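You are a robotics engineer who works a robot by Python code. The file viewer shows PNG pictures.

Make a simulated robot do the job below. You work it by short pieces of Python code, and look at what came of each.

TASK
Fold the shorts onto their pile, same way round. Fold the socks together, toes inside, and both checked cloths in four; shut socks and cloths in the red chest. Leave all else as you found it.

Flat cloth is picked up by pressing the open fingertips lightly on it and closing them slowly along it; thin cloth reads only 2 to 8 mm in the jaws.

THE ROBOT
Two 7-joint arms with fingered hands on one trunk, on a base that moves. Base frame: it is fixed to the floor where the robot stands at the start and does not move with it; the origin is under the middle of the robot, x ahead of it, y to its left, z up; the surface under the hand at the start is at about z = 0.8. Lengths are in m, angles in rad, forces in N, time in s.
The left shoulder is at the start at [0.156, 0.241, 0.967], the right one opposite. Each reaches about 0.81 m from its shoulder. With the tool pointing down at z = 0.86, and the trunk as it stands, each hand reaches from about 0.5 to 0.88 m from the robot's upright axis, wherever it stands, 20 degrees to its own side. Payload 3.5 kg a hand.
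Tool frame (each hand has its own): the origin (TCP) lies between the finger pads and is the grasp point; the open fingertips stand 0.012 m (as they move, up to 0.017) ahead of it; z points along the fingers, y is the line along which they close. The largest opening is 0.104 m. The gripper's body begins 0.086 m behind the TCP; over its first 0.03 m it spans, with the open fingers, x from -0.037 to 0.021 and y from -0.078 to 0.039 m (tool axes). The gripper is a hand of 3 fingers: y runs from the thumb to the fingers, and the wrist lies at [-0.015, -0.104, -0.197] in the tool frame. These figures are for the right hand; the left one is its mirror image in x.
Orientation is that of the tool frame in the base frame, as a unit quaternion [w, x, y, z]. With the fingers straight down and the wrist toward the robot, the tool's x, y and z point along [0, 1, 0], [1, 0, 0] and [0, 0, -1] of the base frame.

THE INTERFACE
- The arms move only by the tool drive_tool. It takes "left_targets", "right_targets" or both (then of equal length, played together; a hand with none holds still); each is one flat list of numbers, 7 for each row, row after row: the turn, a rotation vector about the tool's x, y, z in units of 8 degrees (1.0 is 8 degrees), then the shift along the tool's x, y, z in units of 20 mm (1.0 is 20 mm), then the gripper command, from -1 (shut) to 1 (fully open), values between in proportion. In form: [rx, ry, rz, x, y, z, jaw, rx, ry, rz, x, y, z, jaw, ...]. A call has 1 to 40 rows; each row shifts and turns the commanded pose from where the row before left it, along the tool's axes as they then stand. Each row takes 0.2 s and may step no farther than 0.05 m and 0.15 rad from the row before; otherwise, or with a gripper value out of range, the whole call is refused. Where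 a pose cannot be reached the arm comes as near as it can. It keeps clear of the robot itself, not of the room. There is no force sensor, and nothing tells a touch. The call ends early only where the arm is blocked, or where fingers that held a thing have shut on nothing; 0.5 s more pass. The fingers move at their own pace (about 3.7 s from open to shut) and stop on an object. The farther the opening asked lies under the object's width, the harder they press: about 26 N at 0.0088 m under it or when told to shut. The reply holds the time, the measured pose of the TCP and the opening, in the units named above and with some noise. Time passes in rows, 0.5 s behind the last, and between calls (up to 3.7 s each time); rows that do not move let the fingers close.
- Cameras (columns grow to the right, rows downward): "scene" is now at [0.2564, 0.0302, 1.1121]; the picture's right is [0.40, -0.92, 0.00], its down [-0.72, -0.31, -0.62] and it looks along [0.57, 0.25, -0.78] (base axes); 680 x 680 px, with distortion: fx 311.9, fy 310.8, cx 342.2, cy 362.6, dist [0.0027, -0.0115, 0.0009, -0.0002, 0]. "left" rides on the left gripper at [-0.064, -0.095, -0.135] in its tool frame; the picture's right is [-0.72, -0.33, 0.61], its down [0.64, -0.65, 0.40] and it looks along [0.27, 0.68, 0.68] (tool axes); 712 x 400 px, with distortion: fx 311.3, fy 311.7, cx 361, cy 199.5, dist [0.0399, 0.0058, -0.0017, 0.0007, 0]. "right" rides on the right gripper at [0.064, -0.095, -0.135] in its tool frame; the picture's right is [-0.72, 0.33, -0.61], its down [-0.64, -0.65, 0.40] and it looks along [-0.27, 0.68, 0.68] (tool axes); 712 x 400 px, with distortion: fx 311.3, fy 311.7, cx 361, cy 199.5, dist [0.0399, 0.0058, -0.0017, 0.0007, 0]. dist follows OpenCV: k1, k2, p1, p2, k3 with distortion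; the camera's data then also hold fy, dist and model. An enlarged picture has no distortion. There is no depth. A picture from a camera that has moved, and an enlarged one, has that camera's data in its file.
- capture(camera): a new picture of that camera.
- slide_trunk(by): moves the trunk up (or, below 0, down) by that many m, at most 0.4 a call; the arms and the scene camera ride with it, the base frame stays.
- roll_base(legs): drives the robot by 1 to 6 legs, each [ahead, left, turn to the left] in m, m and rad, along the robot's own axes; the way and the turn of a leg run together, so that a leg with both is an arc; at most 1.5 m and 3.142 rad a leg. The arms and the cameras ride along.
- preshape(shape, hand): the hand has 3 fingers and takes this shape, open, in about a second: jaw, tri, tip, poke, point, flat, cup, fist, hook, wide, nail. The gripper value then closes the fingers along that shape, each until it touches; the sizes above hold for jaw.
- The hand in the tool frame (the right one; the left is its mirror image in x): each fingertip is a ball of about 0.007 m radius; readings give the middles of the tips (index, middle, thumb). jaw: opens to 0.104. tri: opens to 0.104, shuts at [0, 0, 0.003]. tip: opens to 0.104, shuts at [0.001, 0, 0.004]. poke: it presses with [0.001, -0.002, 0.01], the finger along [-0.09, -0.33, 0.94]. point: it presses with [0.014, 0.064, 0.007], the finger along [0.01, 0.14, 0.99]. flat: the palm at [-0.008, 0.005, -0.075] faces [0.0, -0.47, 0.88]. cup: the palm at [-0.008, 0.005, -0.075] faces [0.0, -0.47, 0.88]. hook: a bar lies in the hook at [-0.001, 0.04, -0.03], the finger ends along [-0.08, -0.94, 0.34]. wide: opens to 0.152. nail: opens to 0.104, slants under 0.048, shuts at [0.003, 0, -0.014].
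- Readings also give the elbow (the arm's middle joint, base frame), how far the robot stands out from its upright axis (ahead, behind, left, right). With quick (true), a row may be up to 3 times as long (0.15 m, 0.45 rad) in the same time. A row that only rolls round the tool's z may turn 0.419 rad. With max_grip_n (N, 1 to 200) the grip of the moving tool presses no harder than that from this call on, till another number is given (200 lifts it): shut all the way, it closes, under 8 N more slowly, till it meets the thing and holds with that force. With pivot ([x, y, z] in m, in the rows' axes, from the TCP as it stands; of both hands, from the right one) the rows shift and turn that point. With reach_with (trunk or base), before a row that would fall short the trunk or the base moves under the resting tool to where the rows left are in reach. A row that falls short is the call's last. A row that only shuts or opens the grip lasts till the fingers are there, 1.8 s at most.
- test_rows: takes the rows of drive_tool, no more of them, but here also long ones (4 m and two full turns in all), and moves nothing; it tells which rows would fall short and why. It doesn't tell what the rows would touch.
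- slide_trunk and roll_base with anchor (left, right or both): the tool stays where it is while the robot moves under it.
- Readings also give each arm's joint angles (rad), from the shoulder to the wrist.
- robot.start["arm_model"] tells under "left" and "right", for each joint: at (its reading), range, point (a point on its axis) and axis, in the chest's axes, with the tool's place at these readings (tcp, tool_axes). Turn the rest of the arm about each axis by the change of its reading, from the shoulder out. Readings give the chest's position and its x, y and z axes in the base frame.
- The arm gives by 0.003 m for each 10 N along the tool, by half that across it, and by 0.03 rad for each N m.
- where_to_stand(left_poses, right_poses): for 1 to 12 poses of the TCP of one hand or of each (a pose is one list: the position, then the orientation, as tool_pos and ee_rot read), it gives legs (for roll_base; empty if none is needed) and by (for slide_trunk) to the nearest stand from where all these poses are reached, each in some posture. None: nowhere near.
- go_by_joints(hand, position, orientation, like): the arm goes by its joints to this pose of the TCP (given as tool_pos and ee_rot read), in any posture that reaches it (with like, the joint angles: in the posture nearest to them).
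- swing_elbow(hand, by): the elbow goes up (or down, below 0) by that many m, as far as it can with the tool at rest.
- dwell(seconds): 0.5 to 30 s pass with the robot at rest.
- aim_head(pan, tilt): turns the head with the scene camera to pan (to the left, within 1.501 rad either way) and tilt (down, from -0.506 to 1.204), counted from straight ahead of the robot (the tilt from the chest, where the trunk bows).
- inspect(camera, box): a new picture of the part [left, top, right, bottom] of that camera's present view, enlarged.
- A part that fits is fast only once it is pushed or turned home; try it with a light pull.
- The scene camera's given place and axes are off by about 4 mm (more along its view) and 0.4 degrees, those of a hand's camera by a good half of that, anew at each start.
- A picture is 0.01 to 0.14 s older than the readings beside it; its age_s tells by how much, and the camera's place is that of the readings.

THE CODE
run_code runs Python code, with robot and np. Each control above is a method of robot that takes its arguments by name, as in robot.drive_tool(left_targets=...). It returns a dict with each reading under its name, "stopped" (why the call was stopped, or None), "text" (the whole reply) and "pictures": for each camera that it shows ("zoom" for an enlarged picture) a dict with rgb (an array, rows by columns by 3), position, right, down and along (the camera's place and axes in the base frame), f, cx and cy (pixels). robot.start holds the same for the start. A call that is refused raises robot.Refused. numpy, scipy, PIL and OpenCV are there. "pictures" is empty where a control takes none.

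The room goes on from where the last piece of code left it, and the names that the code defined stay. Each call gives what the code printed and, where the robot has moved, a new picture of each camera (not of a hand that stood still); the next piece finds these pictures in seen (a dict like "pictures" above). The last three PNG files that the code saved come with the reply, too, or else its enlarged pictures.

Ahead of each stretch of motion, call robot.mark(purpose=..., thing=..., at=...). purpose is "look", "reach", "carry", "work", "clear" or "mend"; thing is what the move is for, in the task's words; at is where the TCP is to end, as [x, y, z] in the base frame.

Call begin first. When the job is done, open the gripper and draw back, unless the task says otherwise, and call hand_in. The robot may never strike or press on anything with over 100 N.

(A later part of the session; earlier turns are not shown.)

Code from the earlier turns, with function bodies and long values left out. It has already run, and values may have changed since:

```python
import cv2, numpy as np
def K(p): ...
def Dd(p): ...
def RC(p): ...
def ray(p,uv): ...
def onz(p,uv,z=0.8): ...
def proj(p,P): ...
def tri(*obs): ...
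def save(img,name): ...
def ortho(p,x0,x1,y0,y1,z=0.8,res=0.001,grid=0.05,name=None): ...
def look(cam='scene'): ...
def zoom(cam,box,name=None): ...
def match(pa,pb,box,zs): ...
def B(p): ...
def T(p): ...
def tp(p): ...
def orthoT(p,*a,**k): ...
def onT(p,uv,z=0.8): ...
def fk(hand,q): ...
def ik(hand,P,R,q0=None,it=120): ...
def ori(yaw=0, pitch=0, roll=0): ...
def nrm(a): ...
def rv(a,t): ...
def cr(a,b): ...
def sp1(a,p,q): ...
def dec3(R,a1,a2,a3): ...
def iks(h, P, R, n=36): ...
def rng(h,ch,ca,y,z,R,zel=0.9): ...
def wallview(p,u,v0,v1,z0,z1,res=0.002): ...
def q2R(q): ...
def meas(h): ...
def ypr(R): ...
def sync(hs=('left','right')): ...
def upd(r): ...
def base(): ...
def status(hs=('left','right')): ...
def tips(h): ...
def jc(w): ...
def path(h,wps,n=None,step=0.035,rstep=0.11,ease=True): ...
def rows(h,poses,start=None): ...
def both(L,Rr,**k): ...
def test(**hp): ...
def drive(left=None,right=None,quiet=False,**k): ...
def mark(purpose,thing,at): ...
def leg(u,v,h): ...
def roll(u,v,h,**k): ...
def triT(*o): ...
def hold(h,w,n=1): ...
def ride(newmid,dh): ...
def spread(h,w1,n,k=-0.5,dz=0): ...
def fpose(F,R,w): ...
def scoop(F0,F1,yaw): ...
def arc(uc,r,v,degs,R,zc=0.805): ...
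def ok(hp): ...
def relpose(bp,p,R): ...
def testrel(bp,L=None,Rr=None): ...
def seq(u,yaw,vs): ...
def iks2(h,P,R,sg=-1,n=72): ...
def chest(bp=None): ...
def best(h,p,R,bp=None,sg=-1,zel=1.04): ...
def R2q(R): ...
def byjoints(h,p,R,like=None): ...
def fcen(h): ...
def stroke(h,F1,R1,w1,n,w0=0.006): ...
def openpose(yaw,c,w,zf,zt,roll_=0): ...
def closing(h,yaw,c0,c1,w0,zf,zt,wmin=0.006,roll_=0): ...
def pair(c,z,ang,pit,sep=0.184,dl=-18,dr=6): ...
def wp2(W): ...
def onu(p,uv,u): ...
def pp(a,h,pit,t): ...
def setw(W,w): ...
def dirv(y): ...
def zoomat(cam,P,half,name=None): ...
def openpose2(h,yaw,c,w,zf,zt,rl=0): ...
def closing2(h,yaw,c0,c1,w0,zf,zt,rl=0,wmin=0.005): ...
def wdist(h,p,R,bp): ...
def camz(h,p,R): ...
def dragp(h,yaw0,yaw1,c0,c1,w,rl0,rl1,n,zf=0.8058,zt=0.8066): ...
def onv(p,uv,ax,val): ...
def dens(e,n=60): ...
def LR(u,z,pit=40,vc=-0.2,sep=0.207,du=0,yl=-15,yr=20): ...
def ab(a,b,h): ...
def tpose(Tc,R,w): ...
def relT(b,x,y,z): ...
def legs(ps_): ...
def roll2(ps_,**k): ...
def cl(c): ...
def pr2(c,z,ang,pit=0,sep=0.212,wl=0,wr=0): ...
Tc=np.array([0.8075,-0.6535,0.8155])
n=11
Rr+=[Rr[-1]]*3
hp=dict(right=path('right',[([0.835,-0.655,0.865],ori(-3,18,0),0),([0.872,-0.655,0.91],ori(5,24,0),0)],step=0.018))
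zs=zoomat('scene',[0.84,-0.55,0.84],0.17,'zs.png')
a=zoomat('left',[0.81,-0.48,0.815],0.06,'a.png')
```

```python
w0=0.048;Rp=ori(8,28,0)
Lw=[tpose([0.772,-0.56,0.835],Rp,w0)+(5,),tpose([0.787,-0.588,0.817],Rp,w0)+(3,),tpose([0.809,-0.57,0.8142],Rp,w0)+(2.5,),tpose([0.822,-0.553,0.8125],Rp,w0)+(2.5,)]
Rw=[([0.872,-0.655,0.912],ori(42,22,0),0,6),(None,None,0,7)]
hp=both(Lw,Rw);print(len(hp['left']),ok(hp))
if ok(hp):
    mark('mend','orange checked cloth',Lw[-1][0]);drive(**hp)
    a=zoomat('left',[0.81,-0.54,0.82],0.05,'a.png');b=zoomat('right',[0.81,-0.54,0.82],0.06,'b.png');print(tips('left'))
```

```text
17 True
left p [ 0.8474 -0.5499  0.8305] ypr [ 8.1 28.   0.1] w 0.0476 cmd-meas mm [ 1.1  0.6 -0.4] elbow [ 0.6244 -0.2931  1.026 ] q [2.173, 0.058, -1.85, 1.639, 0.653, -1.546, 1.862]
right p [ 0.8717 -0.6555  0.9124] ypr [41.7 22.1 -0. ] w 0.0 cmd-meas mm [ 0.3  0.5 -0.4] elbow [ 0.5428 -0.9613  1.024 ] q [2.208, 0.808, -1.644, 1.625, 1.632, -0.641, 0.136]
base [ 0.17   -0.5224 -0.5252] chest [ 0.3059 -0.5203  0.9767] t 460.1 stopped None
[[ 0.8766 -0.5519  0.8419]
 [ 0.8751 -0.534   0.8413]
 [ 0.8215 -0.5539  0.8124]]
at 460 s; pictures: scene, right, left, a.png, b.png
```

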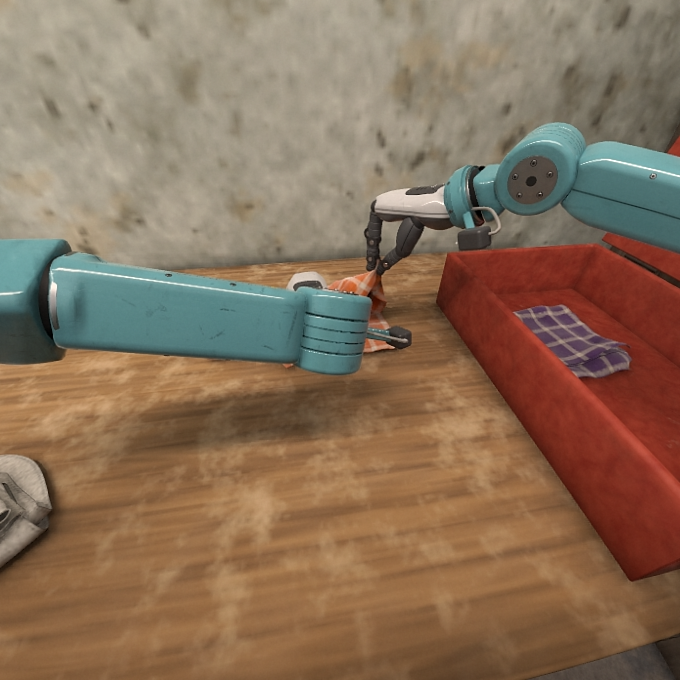

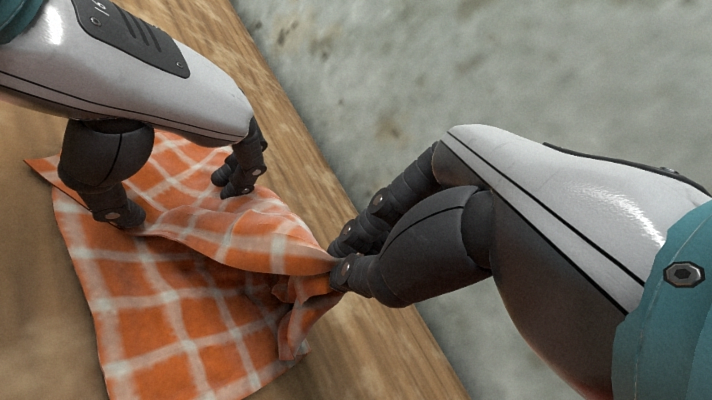

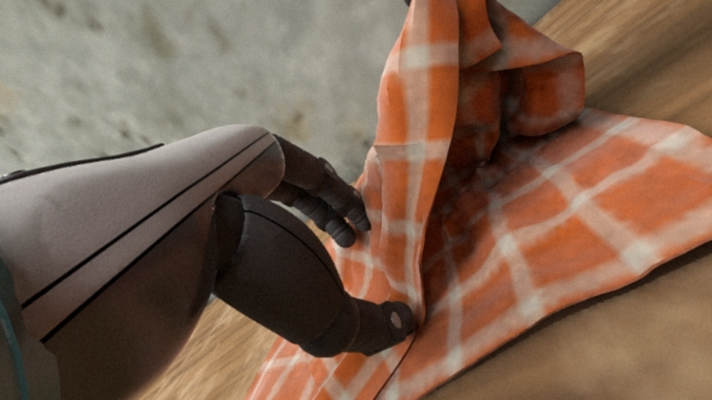

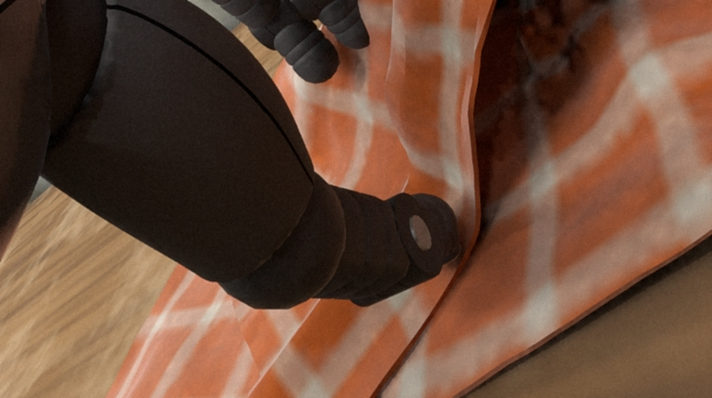

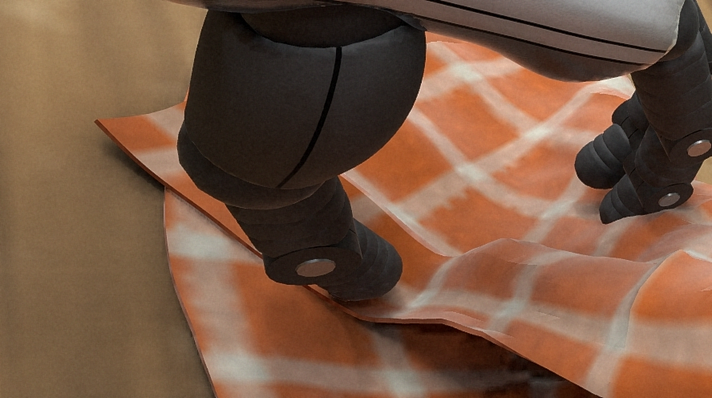

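```python
w0=0.066;Rp=ori(8,40,0)
Lw=[tpose([0.808,-0.572,0.8165],ori(8,34,0),0.056)+(3,),tpose([0.803,-0.606,0.8145],Rp,w0)+(4,)]
hp=dict(left=path('left',Lw,ease=False));print(len(hp['left']),ok(hp))
if ok(hp):
    drive(**hp)
    a=zoomat('left',[0.82,-0.585,0.825],0.05,'a.png');b=zoomat('right',[0.815,-0.56,0.82],0.07,'b.png');print(tips('left'))
```

```text
7 True
left p [ 0.8311 -0.6027  0.8434] ypr [ 8.2 39.7 -0. ] w 0.0639 cmd-meas mm [ 1.   0.7 -0.4] elbow [ 0.6207 -0.3466  1.    ] q [2.086, -0.12, -1.831, 1.566, 0.422, -1.726, 1.894]
base [ 0.17   -0.5224 -0.5252] chest [ 0.3059 -0.5202  0.9769] t 462.1 stopped None
[[ 0.8654 -0.6035  0.8664]
 [ 0.8623 -0.5867  0.8656]
 [ 0.8021 -0.6069  0.8151]]
at 462 s; pictures: scene, left, a.png, b.png
```

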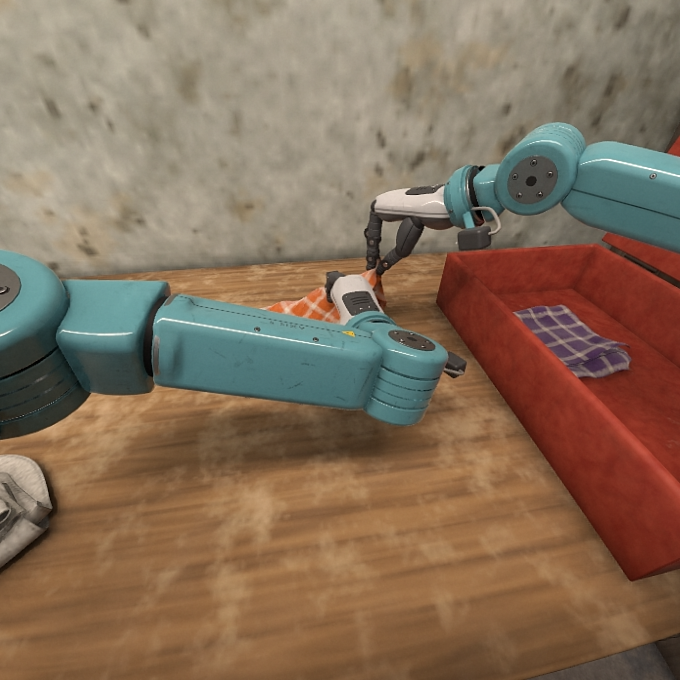

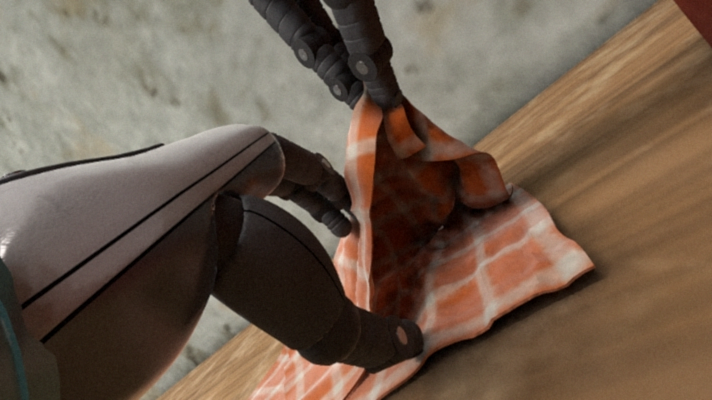

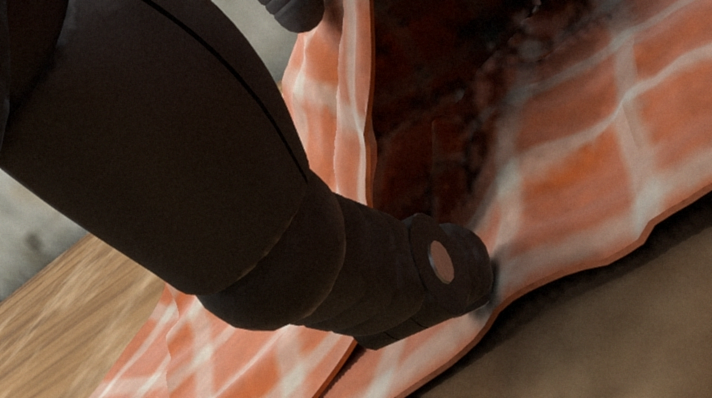

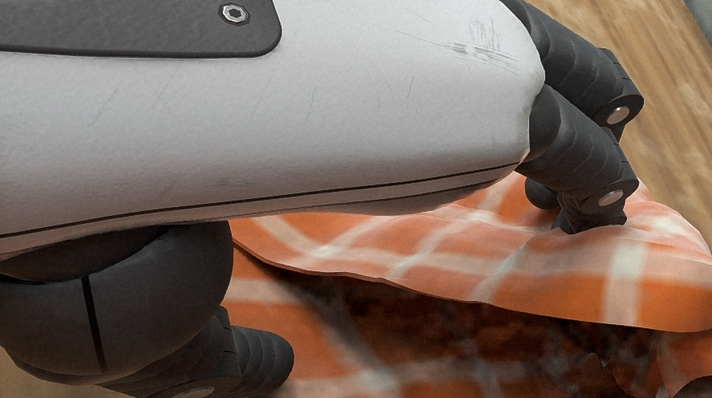

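```python
es=np.array([(235,238),(265,258),(300,268),(340,272),(380,283),(430,294),(480,302),(550,312),(620,322),(700,330)],float);D=dens(es,200)
for q in [(355,340),(372,205),(373,150),(369,100),(372,50),(372,0)]:
    r=[triT((a,q),(b,d_)) for d_ in D];i=int(np.argmin([x[1].sum() for x in r]));print(q,D[i].round(),r[i])
```

```text
(355, 340) [247. 246.] (array([ 0.8133, -0.561 ,  0.799 ]), array([0., 0.]))
(372, 205) [335. 272.] (array([ 0.8227, -0.5851,  0.8211]), array([0., 0.]))
(373, 150) [368. 280.] (array([ 0.8245, -0.5947,  0.8315]), array([0.1, 0.1]))
(369, 100) [394. 286.] (array([ 0.8242, -0.6035,  0.8419]), array([0.1, 0.1]))
(372, 50) [431. 294.] (array([ 0.8277, -0.6111,  0.8498]), array([0., 0.]))
(372, 0) [467. 300.] (array([ 0.8303, -0.6184,  0.8583]), array([0., 0.]))
at 462 s; pictures: none, as the robot has not moved
```

```python
w0=0.085;Rp=ori(8,40,0)
Lw=[tpose([0.815,-0.603,0.8145],Rp,w0)+(3,),tpose([0.843,-0.596,0.814],Rp,w0)+(3,),tpose([0.843,-0.573,0.8165],Rp,w0)+(2.5,),tpose([0.829,-0.547,0.8195],Rp,w0)+(3,)]
hp=dict(left=path('left',Lw,ease=False));print(len(hp['left']),ok(hp))
if ok(hp):
    drive(**hp)
    a=zoomat('left',[0.81,-0.535,0.825],0.05,'a.png');b=zoomat('right',[0.805,-0.53,0.82],0.06,'b.png');print(tips('left'))
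```

```text
12 True
left p [ 0.8645 -0.5425  0.8542] ypr [ 8.  39.8 -0.1] w 0.0839 cmd-meas mm [ 0.8  0.6 -0.1] elbow [ 0.6286 -0.2787  0.955 ] q [1.911, 0.11, -1.625, 1.667, 0.188, -1.693, 1.656]
base [ 0.17   -0.5224 -0.5252] chest [ 0.3053 -0.5202  0.9779] t 464.9 stopped None
[[ 0.9044 -0.5425  0.8826]
 [ 0.9026 -0.5262  0.8827]
 [ 0.8276 -0.5478  0.8192]]
at 465 s; pictures: scene, left, a.png, b.png
```

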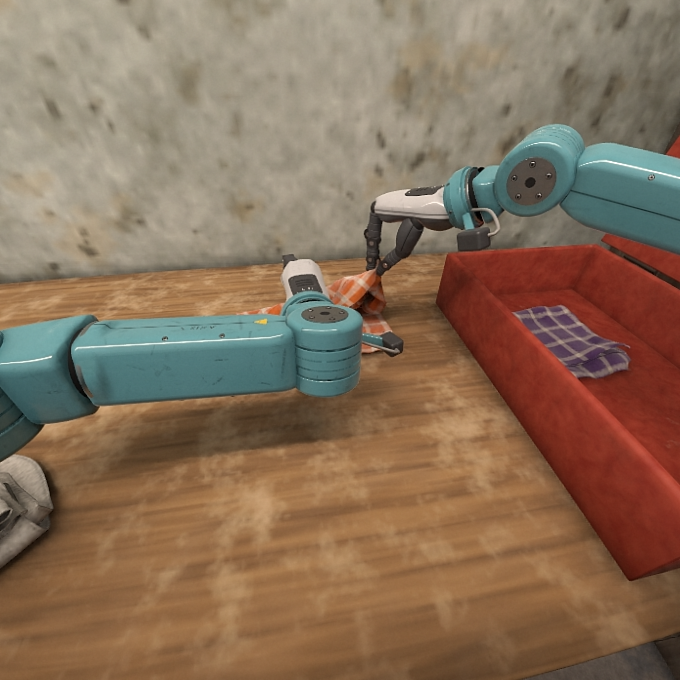

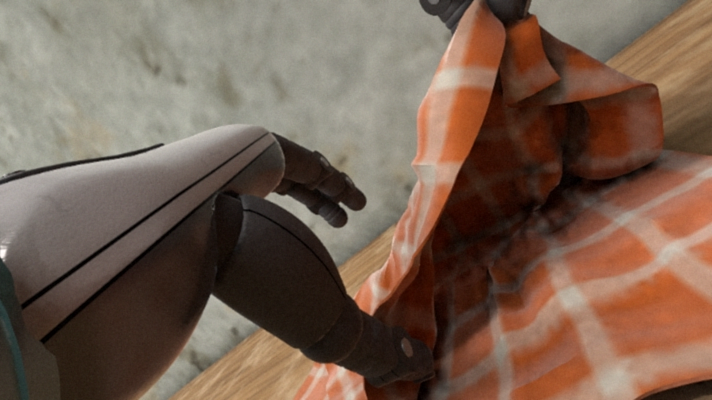

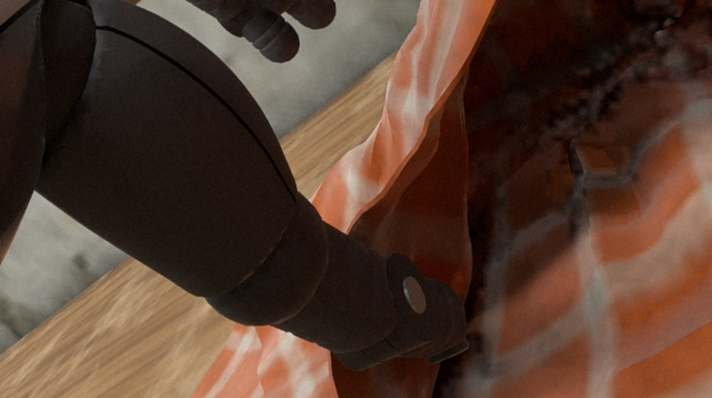

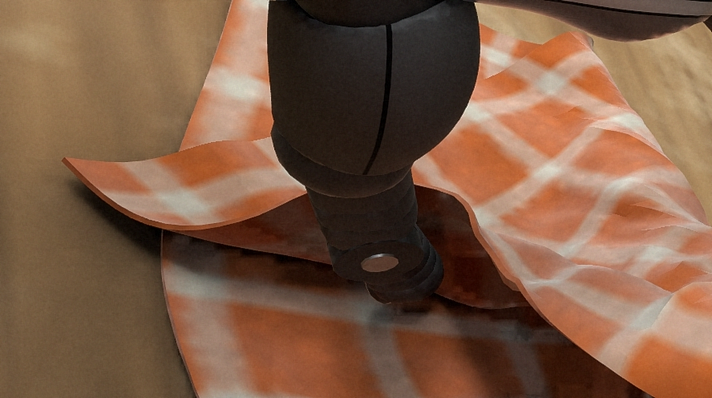

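```python
for z in (0.81,0.82,0.83): print(z,onT(b,np.array([(64,159),(165,228),(305,192),(415,185)],float),z).round(3).tolist())
print(onT(b,np.array([(190,240),(330,265),(440,297),(100,195)],float),0.805).round(3));print(T(b['position']))
print(triT((b,(415,185)),(a,(345,232))))
```

```text
0.81 [[0.774, -0.516, 0.81], [0.788, -0.532, 0.81], [0.816, -0.516, 0.81], [0.842, -0.508, 0.81]]
0.82 [[0.771, -0.525, 0.82], [0.785, -0.541, 0.82], [0.811, -0.526, 0.82], [0.836, -0.518, 0.82]]
0.83 [[0.769, -0.535, 0.83], [0.782, -0.55, 0.83], [0.806, -0.536, 0.83], [0.83, -0.528, 0.83]]
[[ 0.794 -0.531  0.805]
 [ 0.82  -0.535  0.805]
 [ 0.843 -0.544  0.805]
 [ 0.78  -0.52   0.805]]
[ 0.7258 -0.7002  1.0018]
(array([ 0.8189, -0.5491,  0.8486]), array([1.5, 1.5]))
at 465 s; pictures: none, as the robot has not moved
```

```python
w0=0.055
Lw=[tpose([0.822,-0.543,0.8135],ori(24,33,0),0.07)+(4,),tpose([0.806,-0.528,0.8118],ori(33,29,0),w0)+(3,),tpose([0.79,-0.513,0.8115],ori(35,28,0),w0)+(3,)]
hp=dict(left=path('left',Lw,ease=False));print(len(hp['left']),ok(hp),best('left',Lw[-1][0],Lw[-1][1]))
if ok(hp):
    drive(**hp)
    a=zoomat('left',[0.79,-0.51,0.822],0.045,'a.png');b=zoomat('right',[0.79,-0.51,0.82],0.06,'b.png');print(tips('left'))
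```

```text
10 True (array([ 2.2656, -0.0673, -1.9532,  1.5689,  0.9747, -1.8636,  2.1791]), array([ 0.6139, -0.3296,  1.0512]), np.float64(0.14355607523601432))
left p [ 0.8139 -0.4961  0.8311] ypr [35.3 27.9 -0.2] w 0.0543 cmd-meas mm [ 0.5  0.2 -0.4] elbow [ 0.6255 -0.3159  1.006 ] q [2.098, -0.017, -1.765, 1.569, 0.752, -2.012, 2.049]
base [ 0.17   -0.5224 -0.5252] chest [ 0.3058 -0.5202  0.9769] t 467.4 stopped None
[[ 0.8435 -0.4829  0.8429]
 [ 0.8346 -0.468   0.844 ]
 [ 0.7884 -0.5136  0.8117]]
at 468 s; pictures: scene, left, a.png, b.png
```

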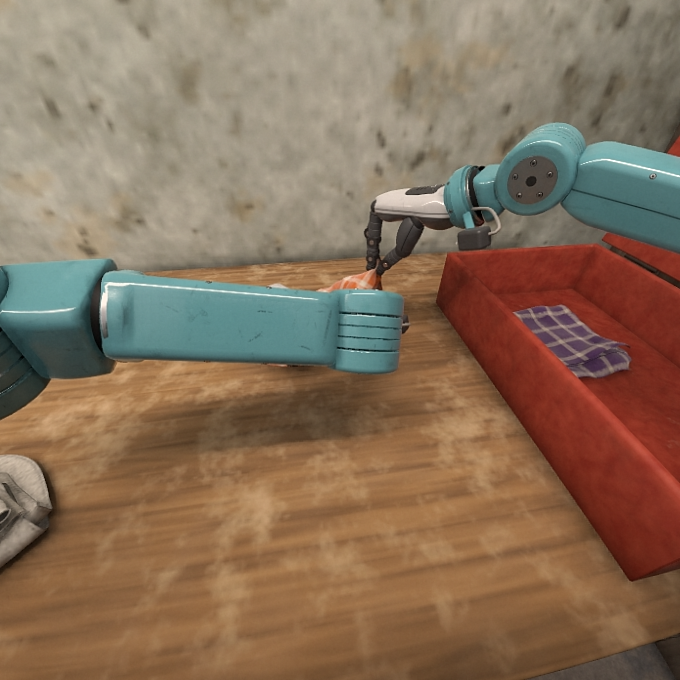

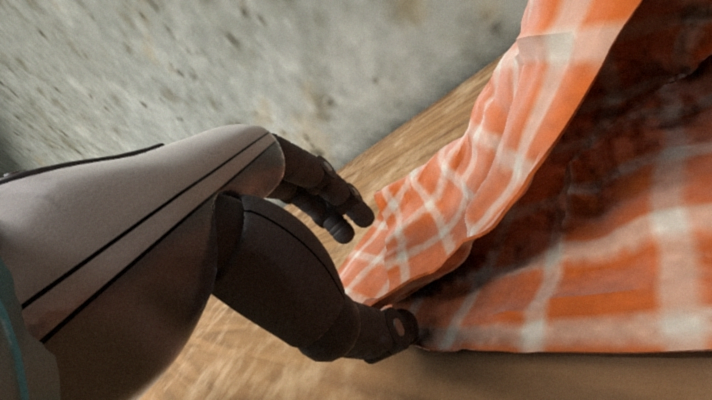

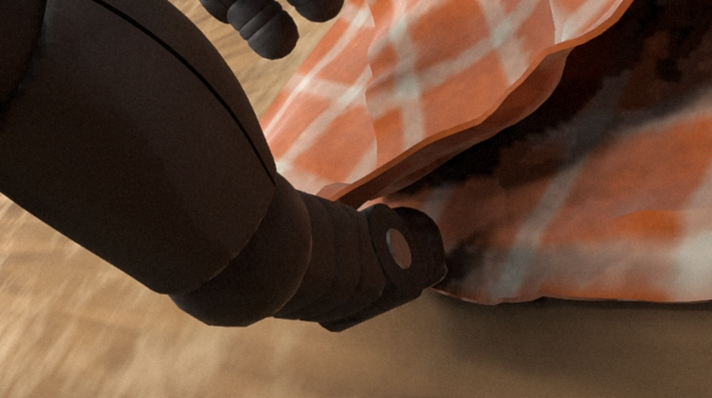

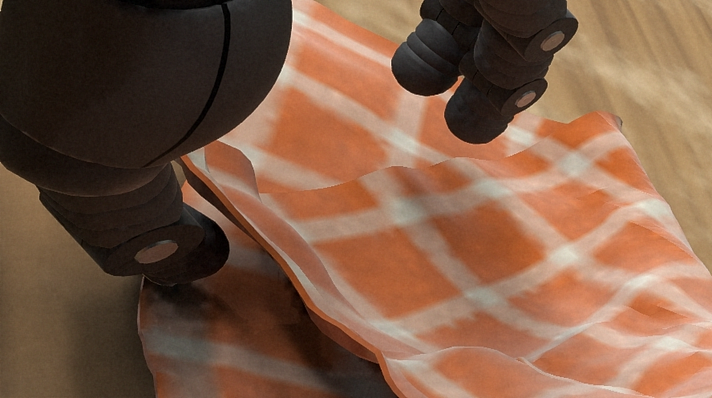

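```python
es=np.array([(182,158),(205,183),(230,205),(255,232),(275,252),(295,282),(310,305),(345,330),(378,355)],float);D=dens(es,200)
for q in [(332,197),(365,180),(400,158),(440,135),(480,118),(545,52)]:
    r=[triT((a,q),(b,d_)) for d_ in D];i=int(np.argmin([x[1].sum() for x in r]));print(q,D[i].round(),r[i])
for z in (0.81,0.82,0.83): print(z,onT(b,np.array([(182,158),(240,150),(258,190)],float),z).round(3).tolist())
print(proj(b,B([0.7884,-0.5136,0.8117])),proj(a,B([0.7884,-0.5136,0.8117])))
c=zoomat('scene',[0.79,-0.49,0.81],0.07,'c.png')
```

```text
(332, 197) [192. 168.] (array([ 0.7906, -0.5023,  0.8236]), array([0., 0.]))
(365, 180) [224. 200.] (array([ 0.7962, -0.5076,  0.821 ]), array([0., 0.]))
(400, 158) [257. 234.] (array([ 0.8008, -0.5168,  0.8212]), array([0., 0.]))
(440, 135) [288. 271.] (array([ 0.8045, -0.5277,  0.8221]), array([0., 0.]))
(480, 118) [311. 306.] (array([ 0.8075, -0.537 ,  0.8218]), array([0.1, 0.1]))
(545, 52) [378. 355.] (array([ 0.8148, -0.5549,  0.828 ]), array([0.1, 0.1]))
0.81 [[0.794, -0.484, 0.81], [0.806, -0.477, 0.81], [0.807, -0.49, 0.81]]
0.82 [[0.791, -0.496, 0.82], [0.801, -0.489, 0.82], [0.803, -0.501, 0.82]]
0.83 [[0.787, -0.507, 0.83], [0.797, -0.5, 0.83], [0.799, -0.512, 0.83]]
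[165.5014 241.4738] [399.4929 236.3   ]
at 468 s; pictures: c.png
```

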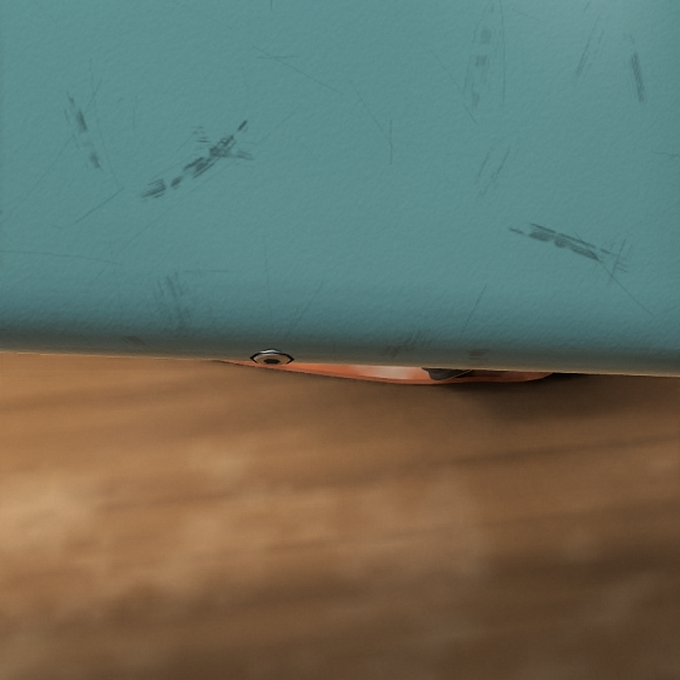

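```python
T0=np.array([0.79,-0.513,0.8115]);T1=np.array([0.8105,-0.5095,0.812]);L=[];n=12
for i in range(1,n+1):
    w=np.interp(i,[0,3,n],[0.055,0.045,0.001]);Tk=T0+(T1-T0)*min(1,i/4)+np.array([0,0,0.002])*np.clip((i-6)/4,0,1);p,R,_=tpose(Tk,ori(35-8*min(1,i/4),28-19*min(1,i/6),0),w);L.append((p,R,w if w>0.012 else 0))
L+=[L[-1]]*3;hp=dict(left=L);print(ok(hp));drive(**hp)
a=zoomat('left',[0.815,-0.507,0.82],0.04,'a.png');b=zoomat('right',[0.81,-0.51,0.82],0.05,'b.png');print(tips('left'))
```

```text
True
left p [ 0.8167 -0.5064  0.8184] ypr [27.   8.9 -0. ] w 0.0 cmd-meas mm [ 0.7  0.4 -0.1] elbow [ 0.627  -0.2814  1.007 ] q [2.087, 0.099, -1.639, 1.539, 0.941, -1.778, 1.85]
base [ 0.17   -0.5224 -0.5252] chest [ 0.3055 -0.5203  0.9773] t 471.0 stopped None
[[ 0.8241 -0.51    0.8149]
 [ 0.8171 -0.4974  0.8149]
 [ 0.8095 -0.5113  0.8126]]
at 471 s; pictures: scene, left, a.png, b.png
```

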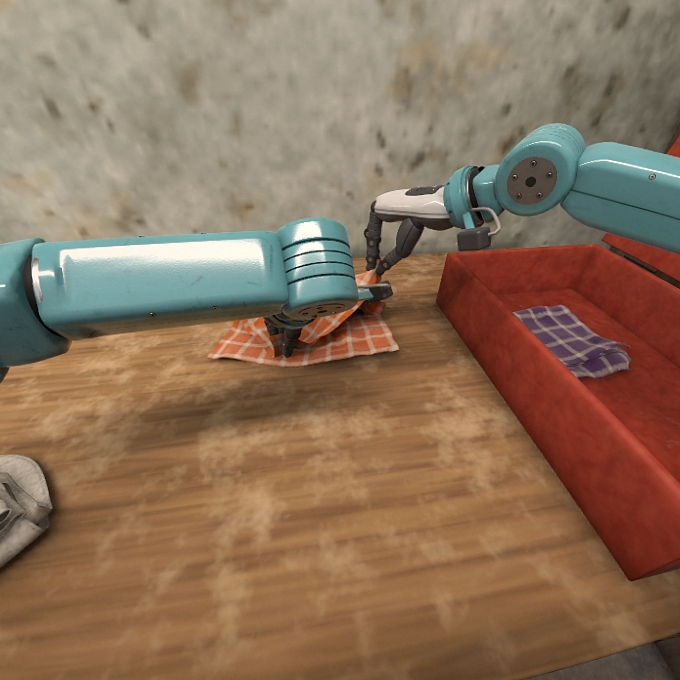

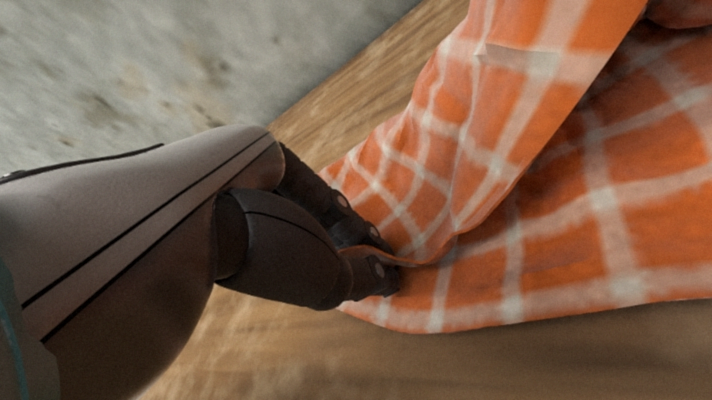

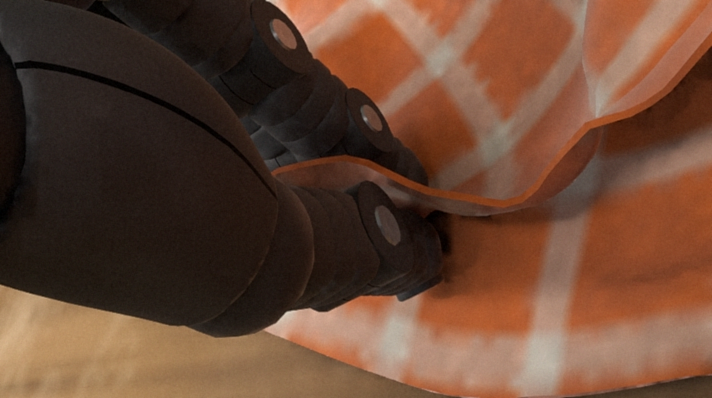

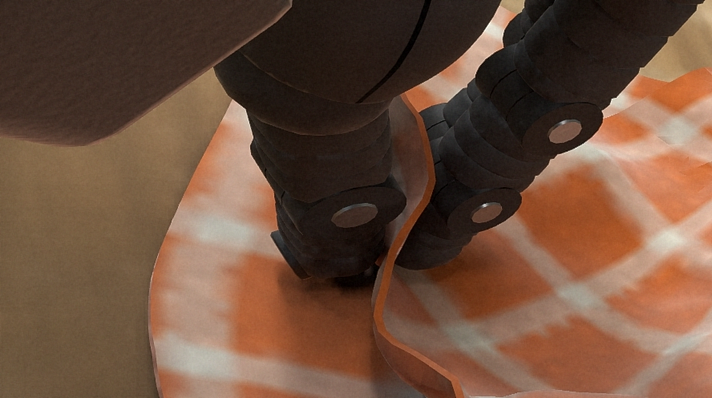

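```python
NL=np.array([0.815,-0.384]);ang=np.radians(-4);e1=np.array([np.cos(ang),np.sin(ang)]);e2=np.array([-np.sin(ang),np.cos(ang)])
Lw=[(ab(0.045,-0.075,0.07),ori(14,18,0),0,4),(ab(0.12,-0.026,0.118),ori(0,30,0),0,4),(ab(0.192,-0.022,0.107),ori(-6,38,0),0,4)]
Rw=[(ab(0.09,-0.262,0.112),ori(30,26,0),0,4),(ab(0.135,-0.257,0.114),ori(15,32,0),0,4),(ab(0.188,-0.255,0.099),ori(4,38,0),0,4)]
hp=both(Lw,Rw);print(len(hp['left']),ok(hp))
if ok(hp):
    mark('work','orange checked cloth',ab(0.19,-0.14,0.1));drive(**hp)
    zs=zoomat('scene',[0.90,-0.53,0.84],0.2,'zs.png');orthoT(zs,0.72,1.07,-0.73,-0.33,z=0.804,res=0.0006,grid=0.05,name='o.png')
```

```text
15 True
left p [ 1.0031 -0.4254  0.9092] ypr [-6.7 38.  -0.1] w 0.0 cmd-meas mm [ 1.9  6.1 -0.2] elbow [ 0.611  -0.1826  1.006 ] q [2.098, 0.431, -1.696, 1.349, 0.464, -0.819, 1.374]
right p [ 0.9838 -0.646   0.9033] ypr [ 4.2 38.4  0.6] w 0.0 cmd-meas mm [ 1.  -5.4 -2.3] elbow [ 0.5959 -0.888   0.994 ] q [2.051, 0.517, -1.637, 1.478, 0.403, -0.887, 1.386]
base [ 0.17   -0.5224 -0.5252] chest [ 0.3053 -0.5202  0.9775] t 475.0 stopped None
at 475 s; pictures: scene, right, left, zs.png, o.png
```

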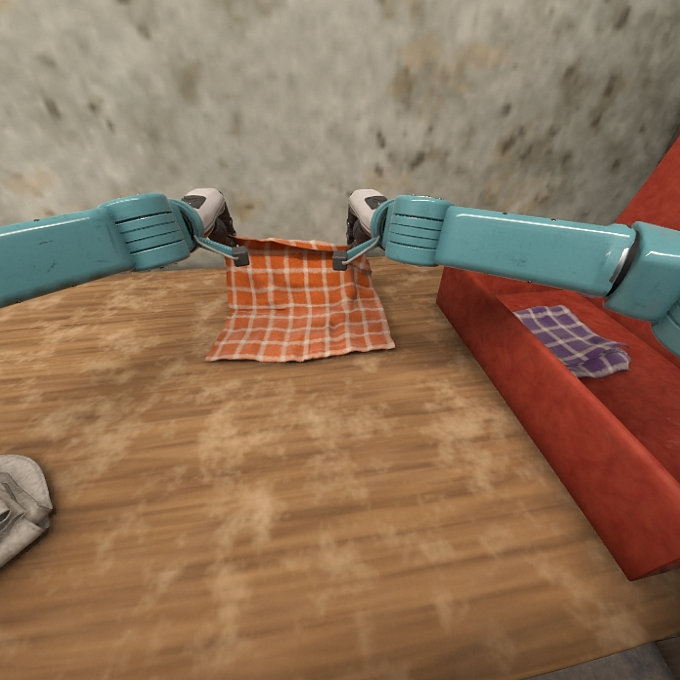

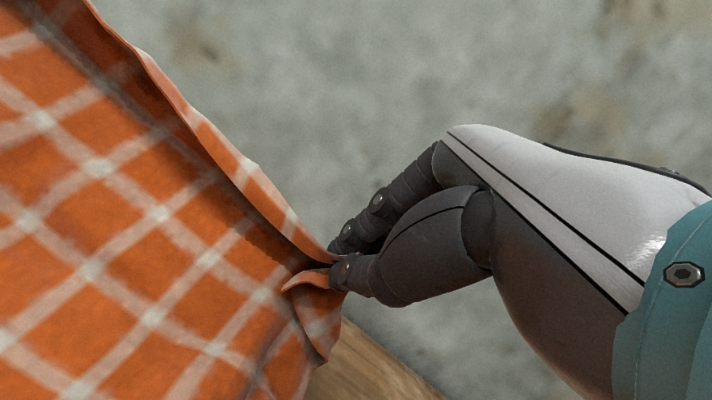

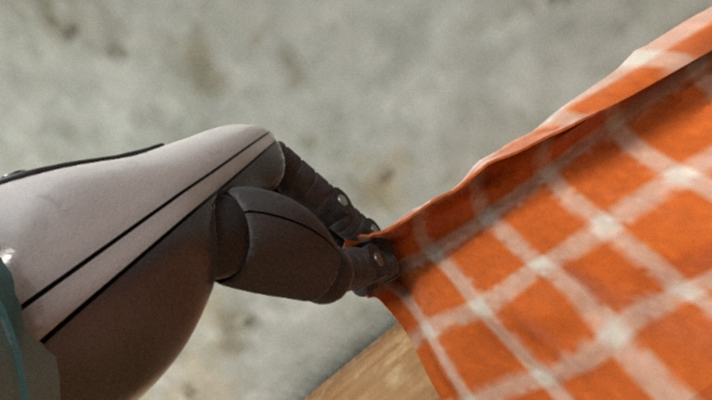

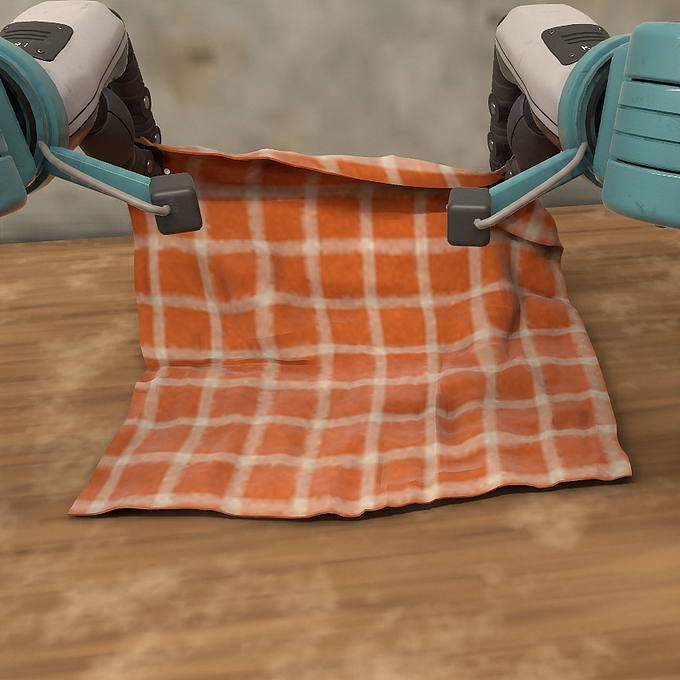

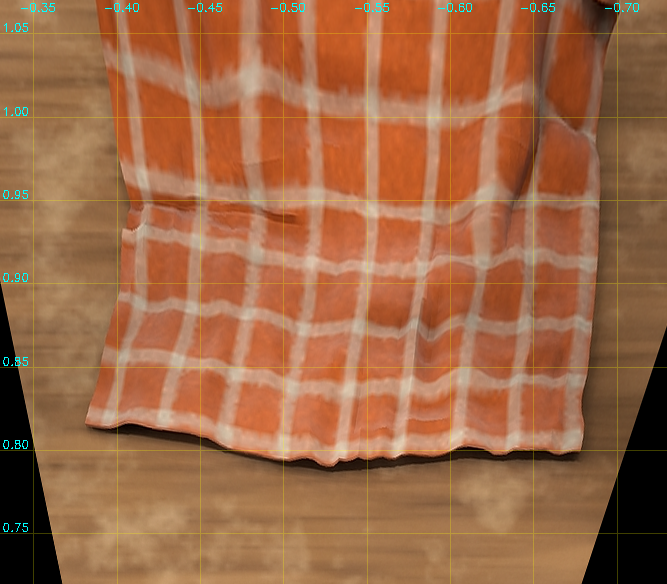

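```python
def q_(u,v,z): return np.array([u,v,z])
Lw=[(q_(1.02,-0.424,0.885),ori(-6,38,0),0,3),(q_(0.96,-0.42,0.895),ori(-5,34,0),0,4),(q_(0.895,-0.417,0.864),ori(-4,28,0),0,4),(q_(0.838,-0.414,0.828),ori(-4,22,0),0,4)]
Rw=[(q_(1.0,-0.641,0.885),ori(4,38,0),0,3),(q_(0.945,-0.638,0.892),ori(2,34,0),0,4),(q_(0.885,-0.635,0.862),ori(0,28,0),0,4),(q_(0.828,-0.632,0.828),ori(-2,22,0),0,4)]
hp=both(Lw,Rw);print(len(hp['left']),ok(hp))
if ok(hp):
    mark('work','orange checked cloth',[0.833,-0.523,0.828]);drive(**hp)
    zs=zoomat('scene',[0.87,-0.53,0.81],0.19,'zs.png');a=zoomat('left',[0.83,-0.41,0.81],0.055,'a.png');b=zoomat('right',[0.82,-0.645,0.81],0.055,'b.png')
```

```text
19 True
left p [ 0.8381 -0.4155  0.8284] ypr [-4.2 22.3 -0.1] w 0.0 cmd-meas mm [-0.1  1.5 -0.4] elbow [ 0.5834 -0.1222  1.003 ] q [2.103, 0.649, -1.738, 2.018, 0.595, -1.265, 1.534]
right p [ 0.8284 -0.6317  0.829 ] ypr [-2.3 22.2  0.1] w 0.0 cmd-meas mm [-0.4 -0.3 -1. ] elbow [ 0.5849 -0.9102  0.99  ] q [2.044, 0.6, -1.663, 2.028, 0.578, -1.433, 1.571]
base [ 0.17   -0.5224 -0.5252] chest [ 0.3055 -0.5203  0.9776] t 481.1 stopped None
at 481 s; pictures: scene, right, left, zs.png, a.png, b.png
```

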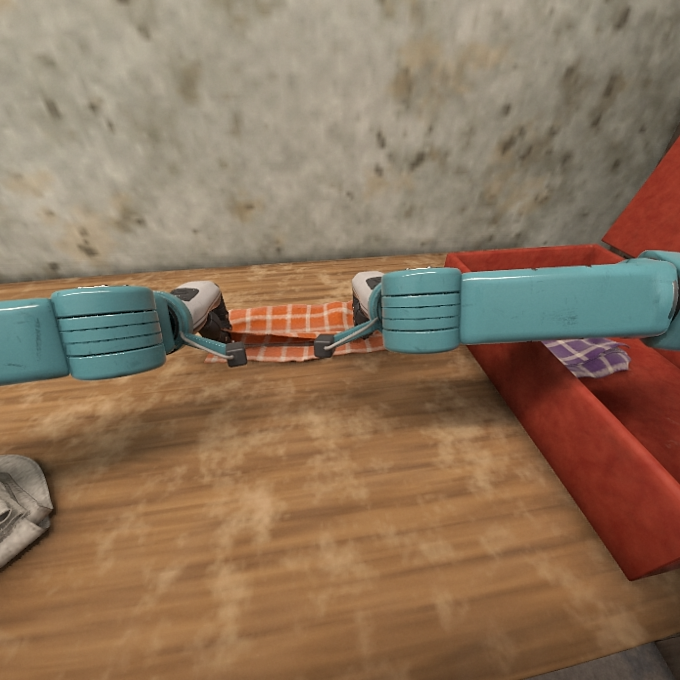

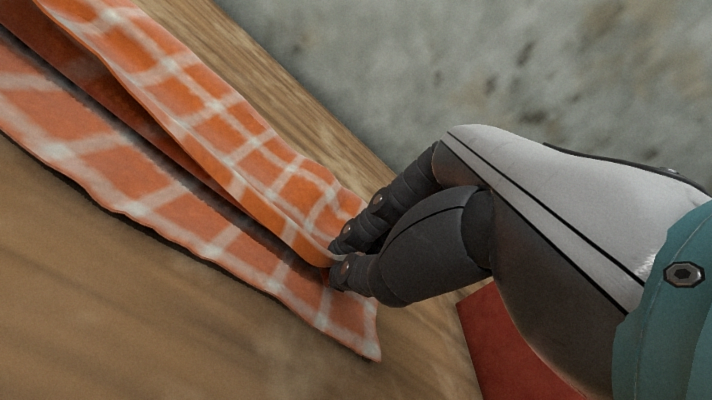

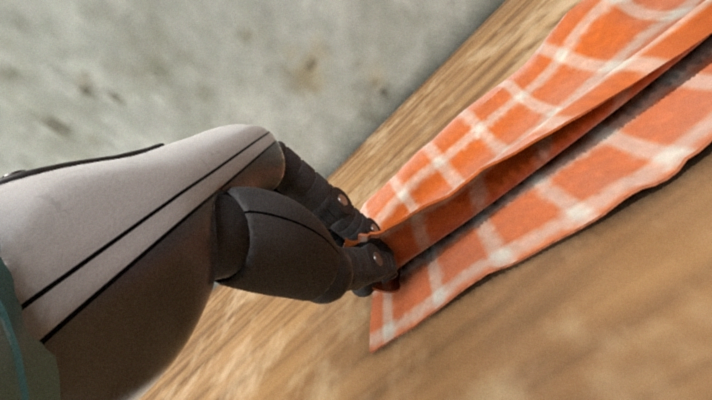

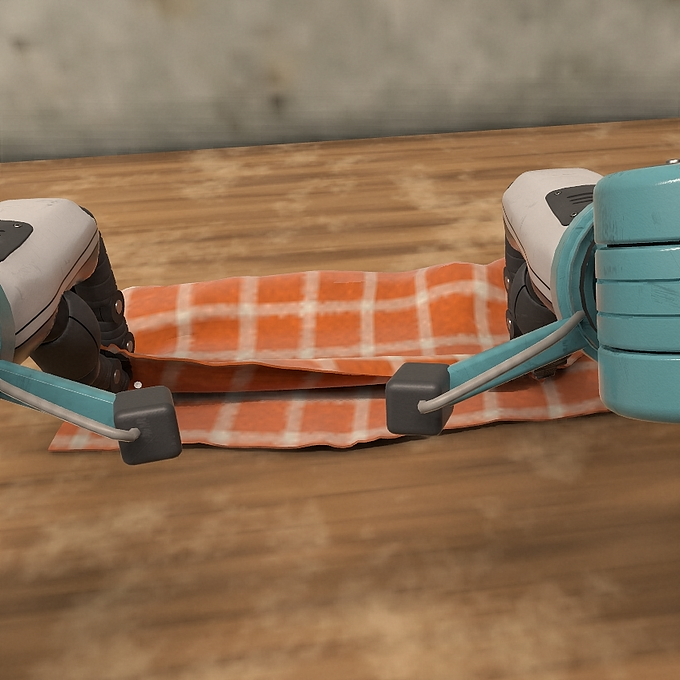

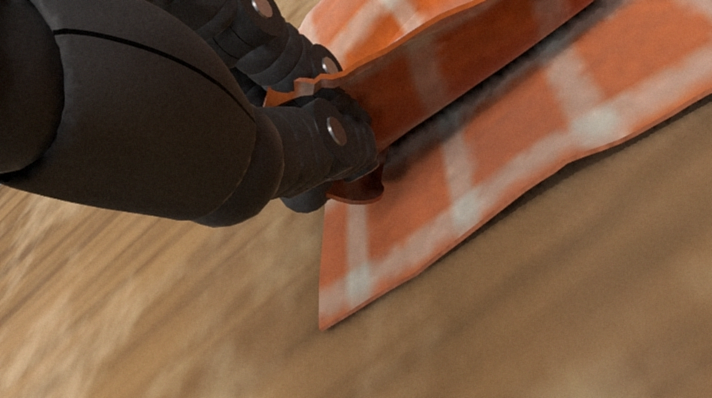

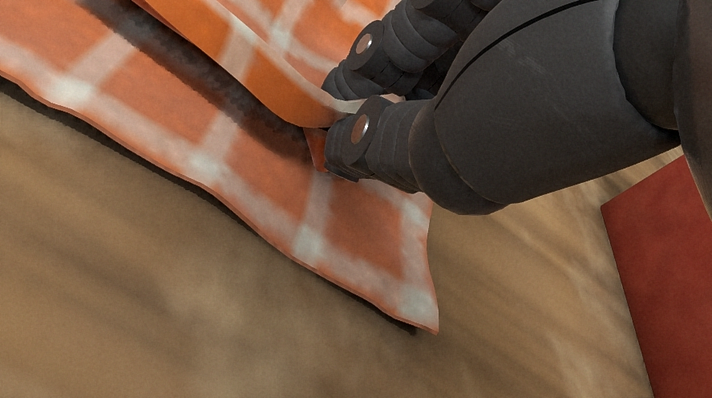

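```python
print(onT(a,(320,330),0.804),onT(b,(438,333),0.805),tips('left'),tips('right'))
h1=both([(q_(0.835,-0.413,0.820),ori(-4,20,0),0,2)],[(q_(0.823,-0.631,0.8205),ori(-2,24,0),0,2)],ease=False);L=h1['left'];Rr=h1['right']
T0=Rr[-1][0]+Rr[-1][1]@np.array([0,-0.0078,0.003]);print(T0)
n=11
for i in range(1,n+1):
    w=min(0.04,0.0056*i);s=np.clip((i-3)/(n-3),0,1);Tk=T0+(np.array([0.815,-0.692,0.8135])-T0)*s;p,R,_=tpose(Tk,ori(-2,24+4*min(1,i/4),0),w);Rr.append((p,R,min(0.04,w+0.008)));L.append(L[-1])
hp=dict(left=L,right=Rr);print(ok(hp));mark('work','orange checked cloth',Rr[-1][0]);drive(**hp)
b=zoomat('right',[0.82,-0.665,0.81],0.055,'b.png');a=zoomat('left',[0.83,-0.6,0.81],0.08,'a.png')
```

```text
[ 0.8096 -0.3862  0.804 ] [ 0.803  -0.6799  0.805 ] [[ 0.8448 -0.4244  0.8265]
 [ 0.8335 -0.4062  0.8265]
 [ 0.8362 -0.4189  0.8245]] [[ 0.8313 -0.6247  0.8258]
 [ 0.8312 -0.6424  0.8257]
 [ 0.8217 -0.633   0.8217]]
[ 0.8171 -0.6308  0.8146]
True
left p [ 0.8345 -0.4135  0.82  ] ypr [-4.2 19.9  0. ] w 0.0 cmd-meas mm [0.5 0.5 0. ] elbow [ 0.5834 -0.1222  1.001 ] q [2.1, 0.651, -1.737, 2.009, 0.637, -1.264, 1.513]
right p [ 0.8378 -0.6937  0.8294] ypr [-1.9 28.  -0.2] w 0.0389 cmd-meas mm [ 0.3  0.9 -0.2] elbow [ 0.5491 -0.9606  0.981 ] q [2.026, 0.805, -1.703, 2.114, 0.422, -1.314, 1.555]
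base [ 0.17   -0.5224 -0.5252] chest [ 0.3059 -0.5202  0.9769] t 484.1 stopped None
at 484 s; pictures: scene, right, left, b.png, a.png
```

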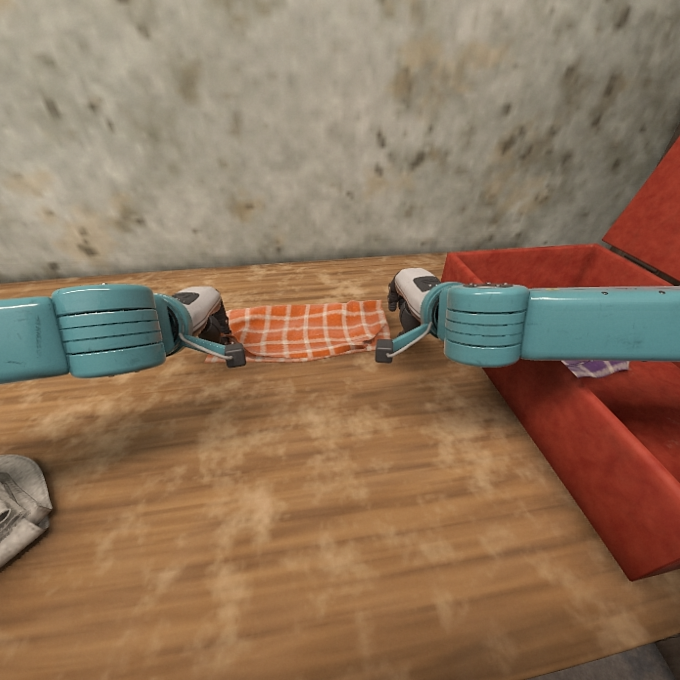

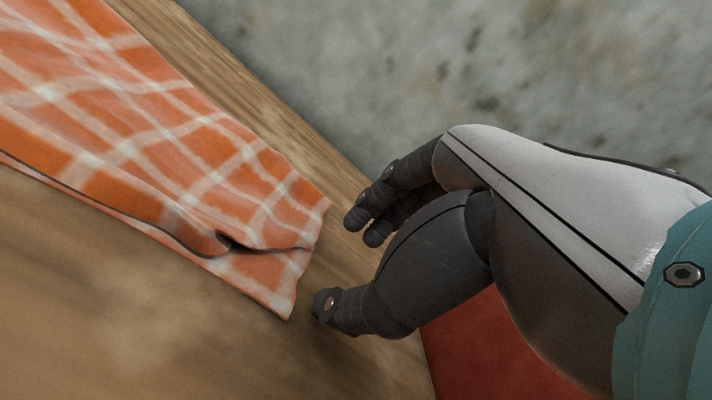

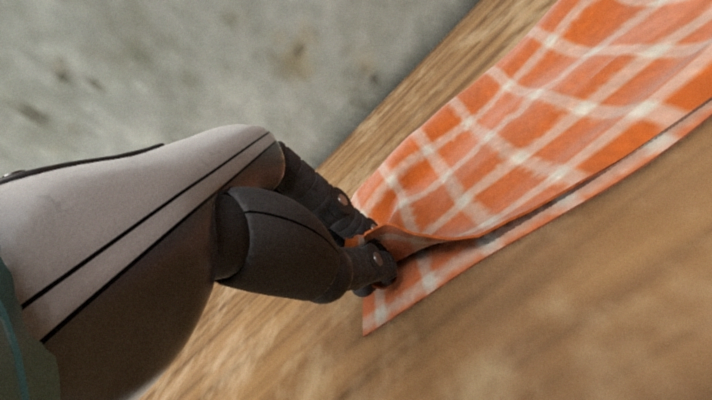

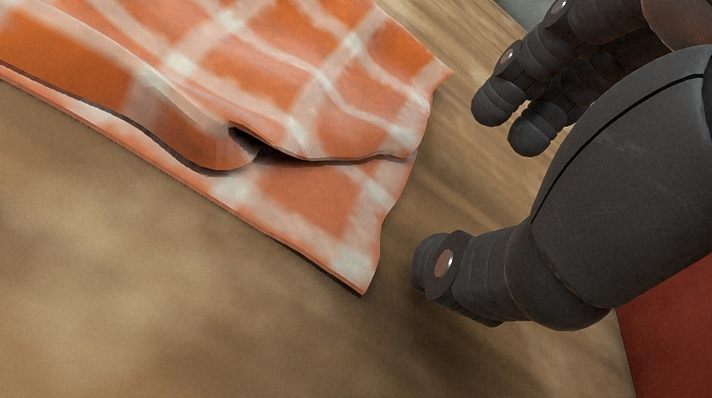

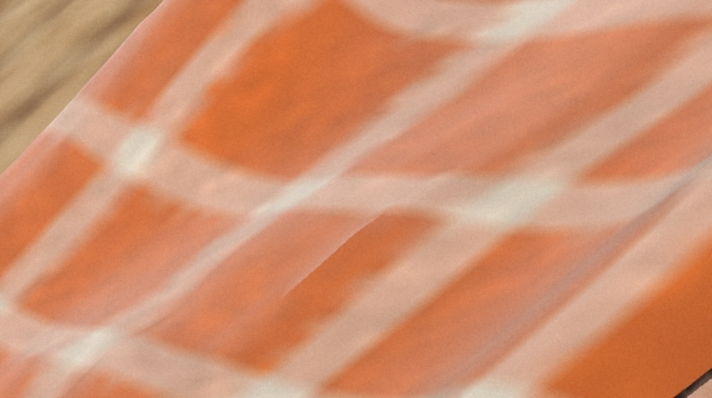

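```python
b=zoomat('right',[0.833,-0.642,0.81],0.03,'b.png');a=zoomat('scene',[0.835,-0.64,0.81],0.05,'a.png');orthoT(look('right'),0.77,0.97,-0.71,-0.53,z=0.807,res=0.0003,grid=0.02,name='o.png')
```

```text
at 484 s; pictures: b.png, a.png, o.png
```

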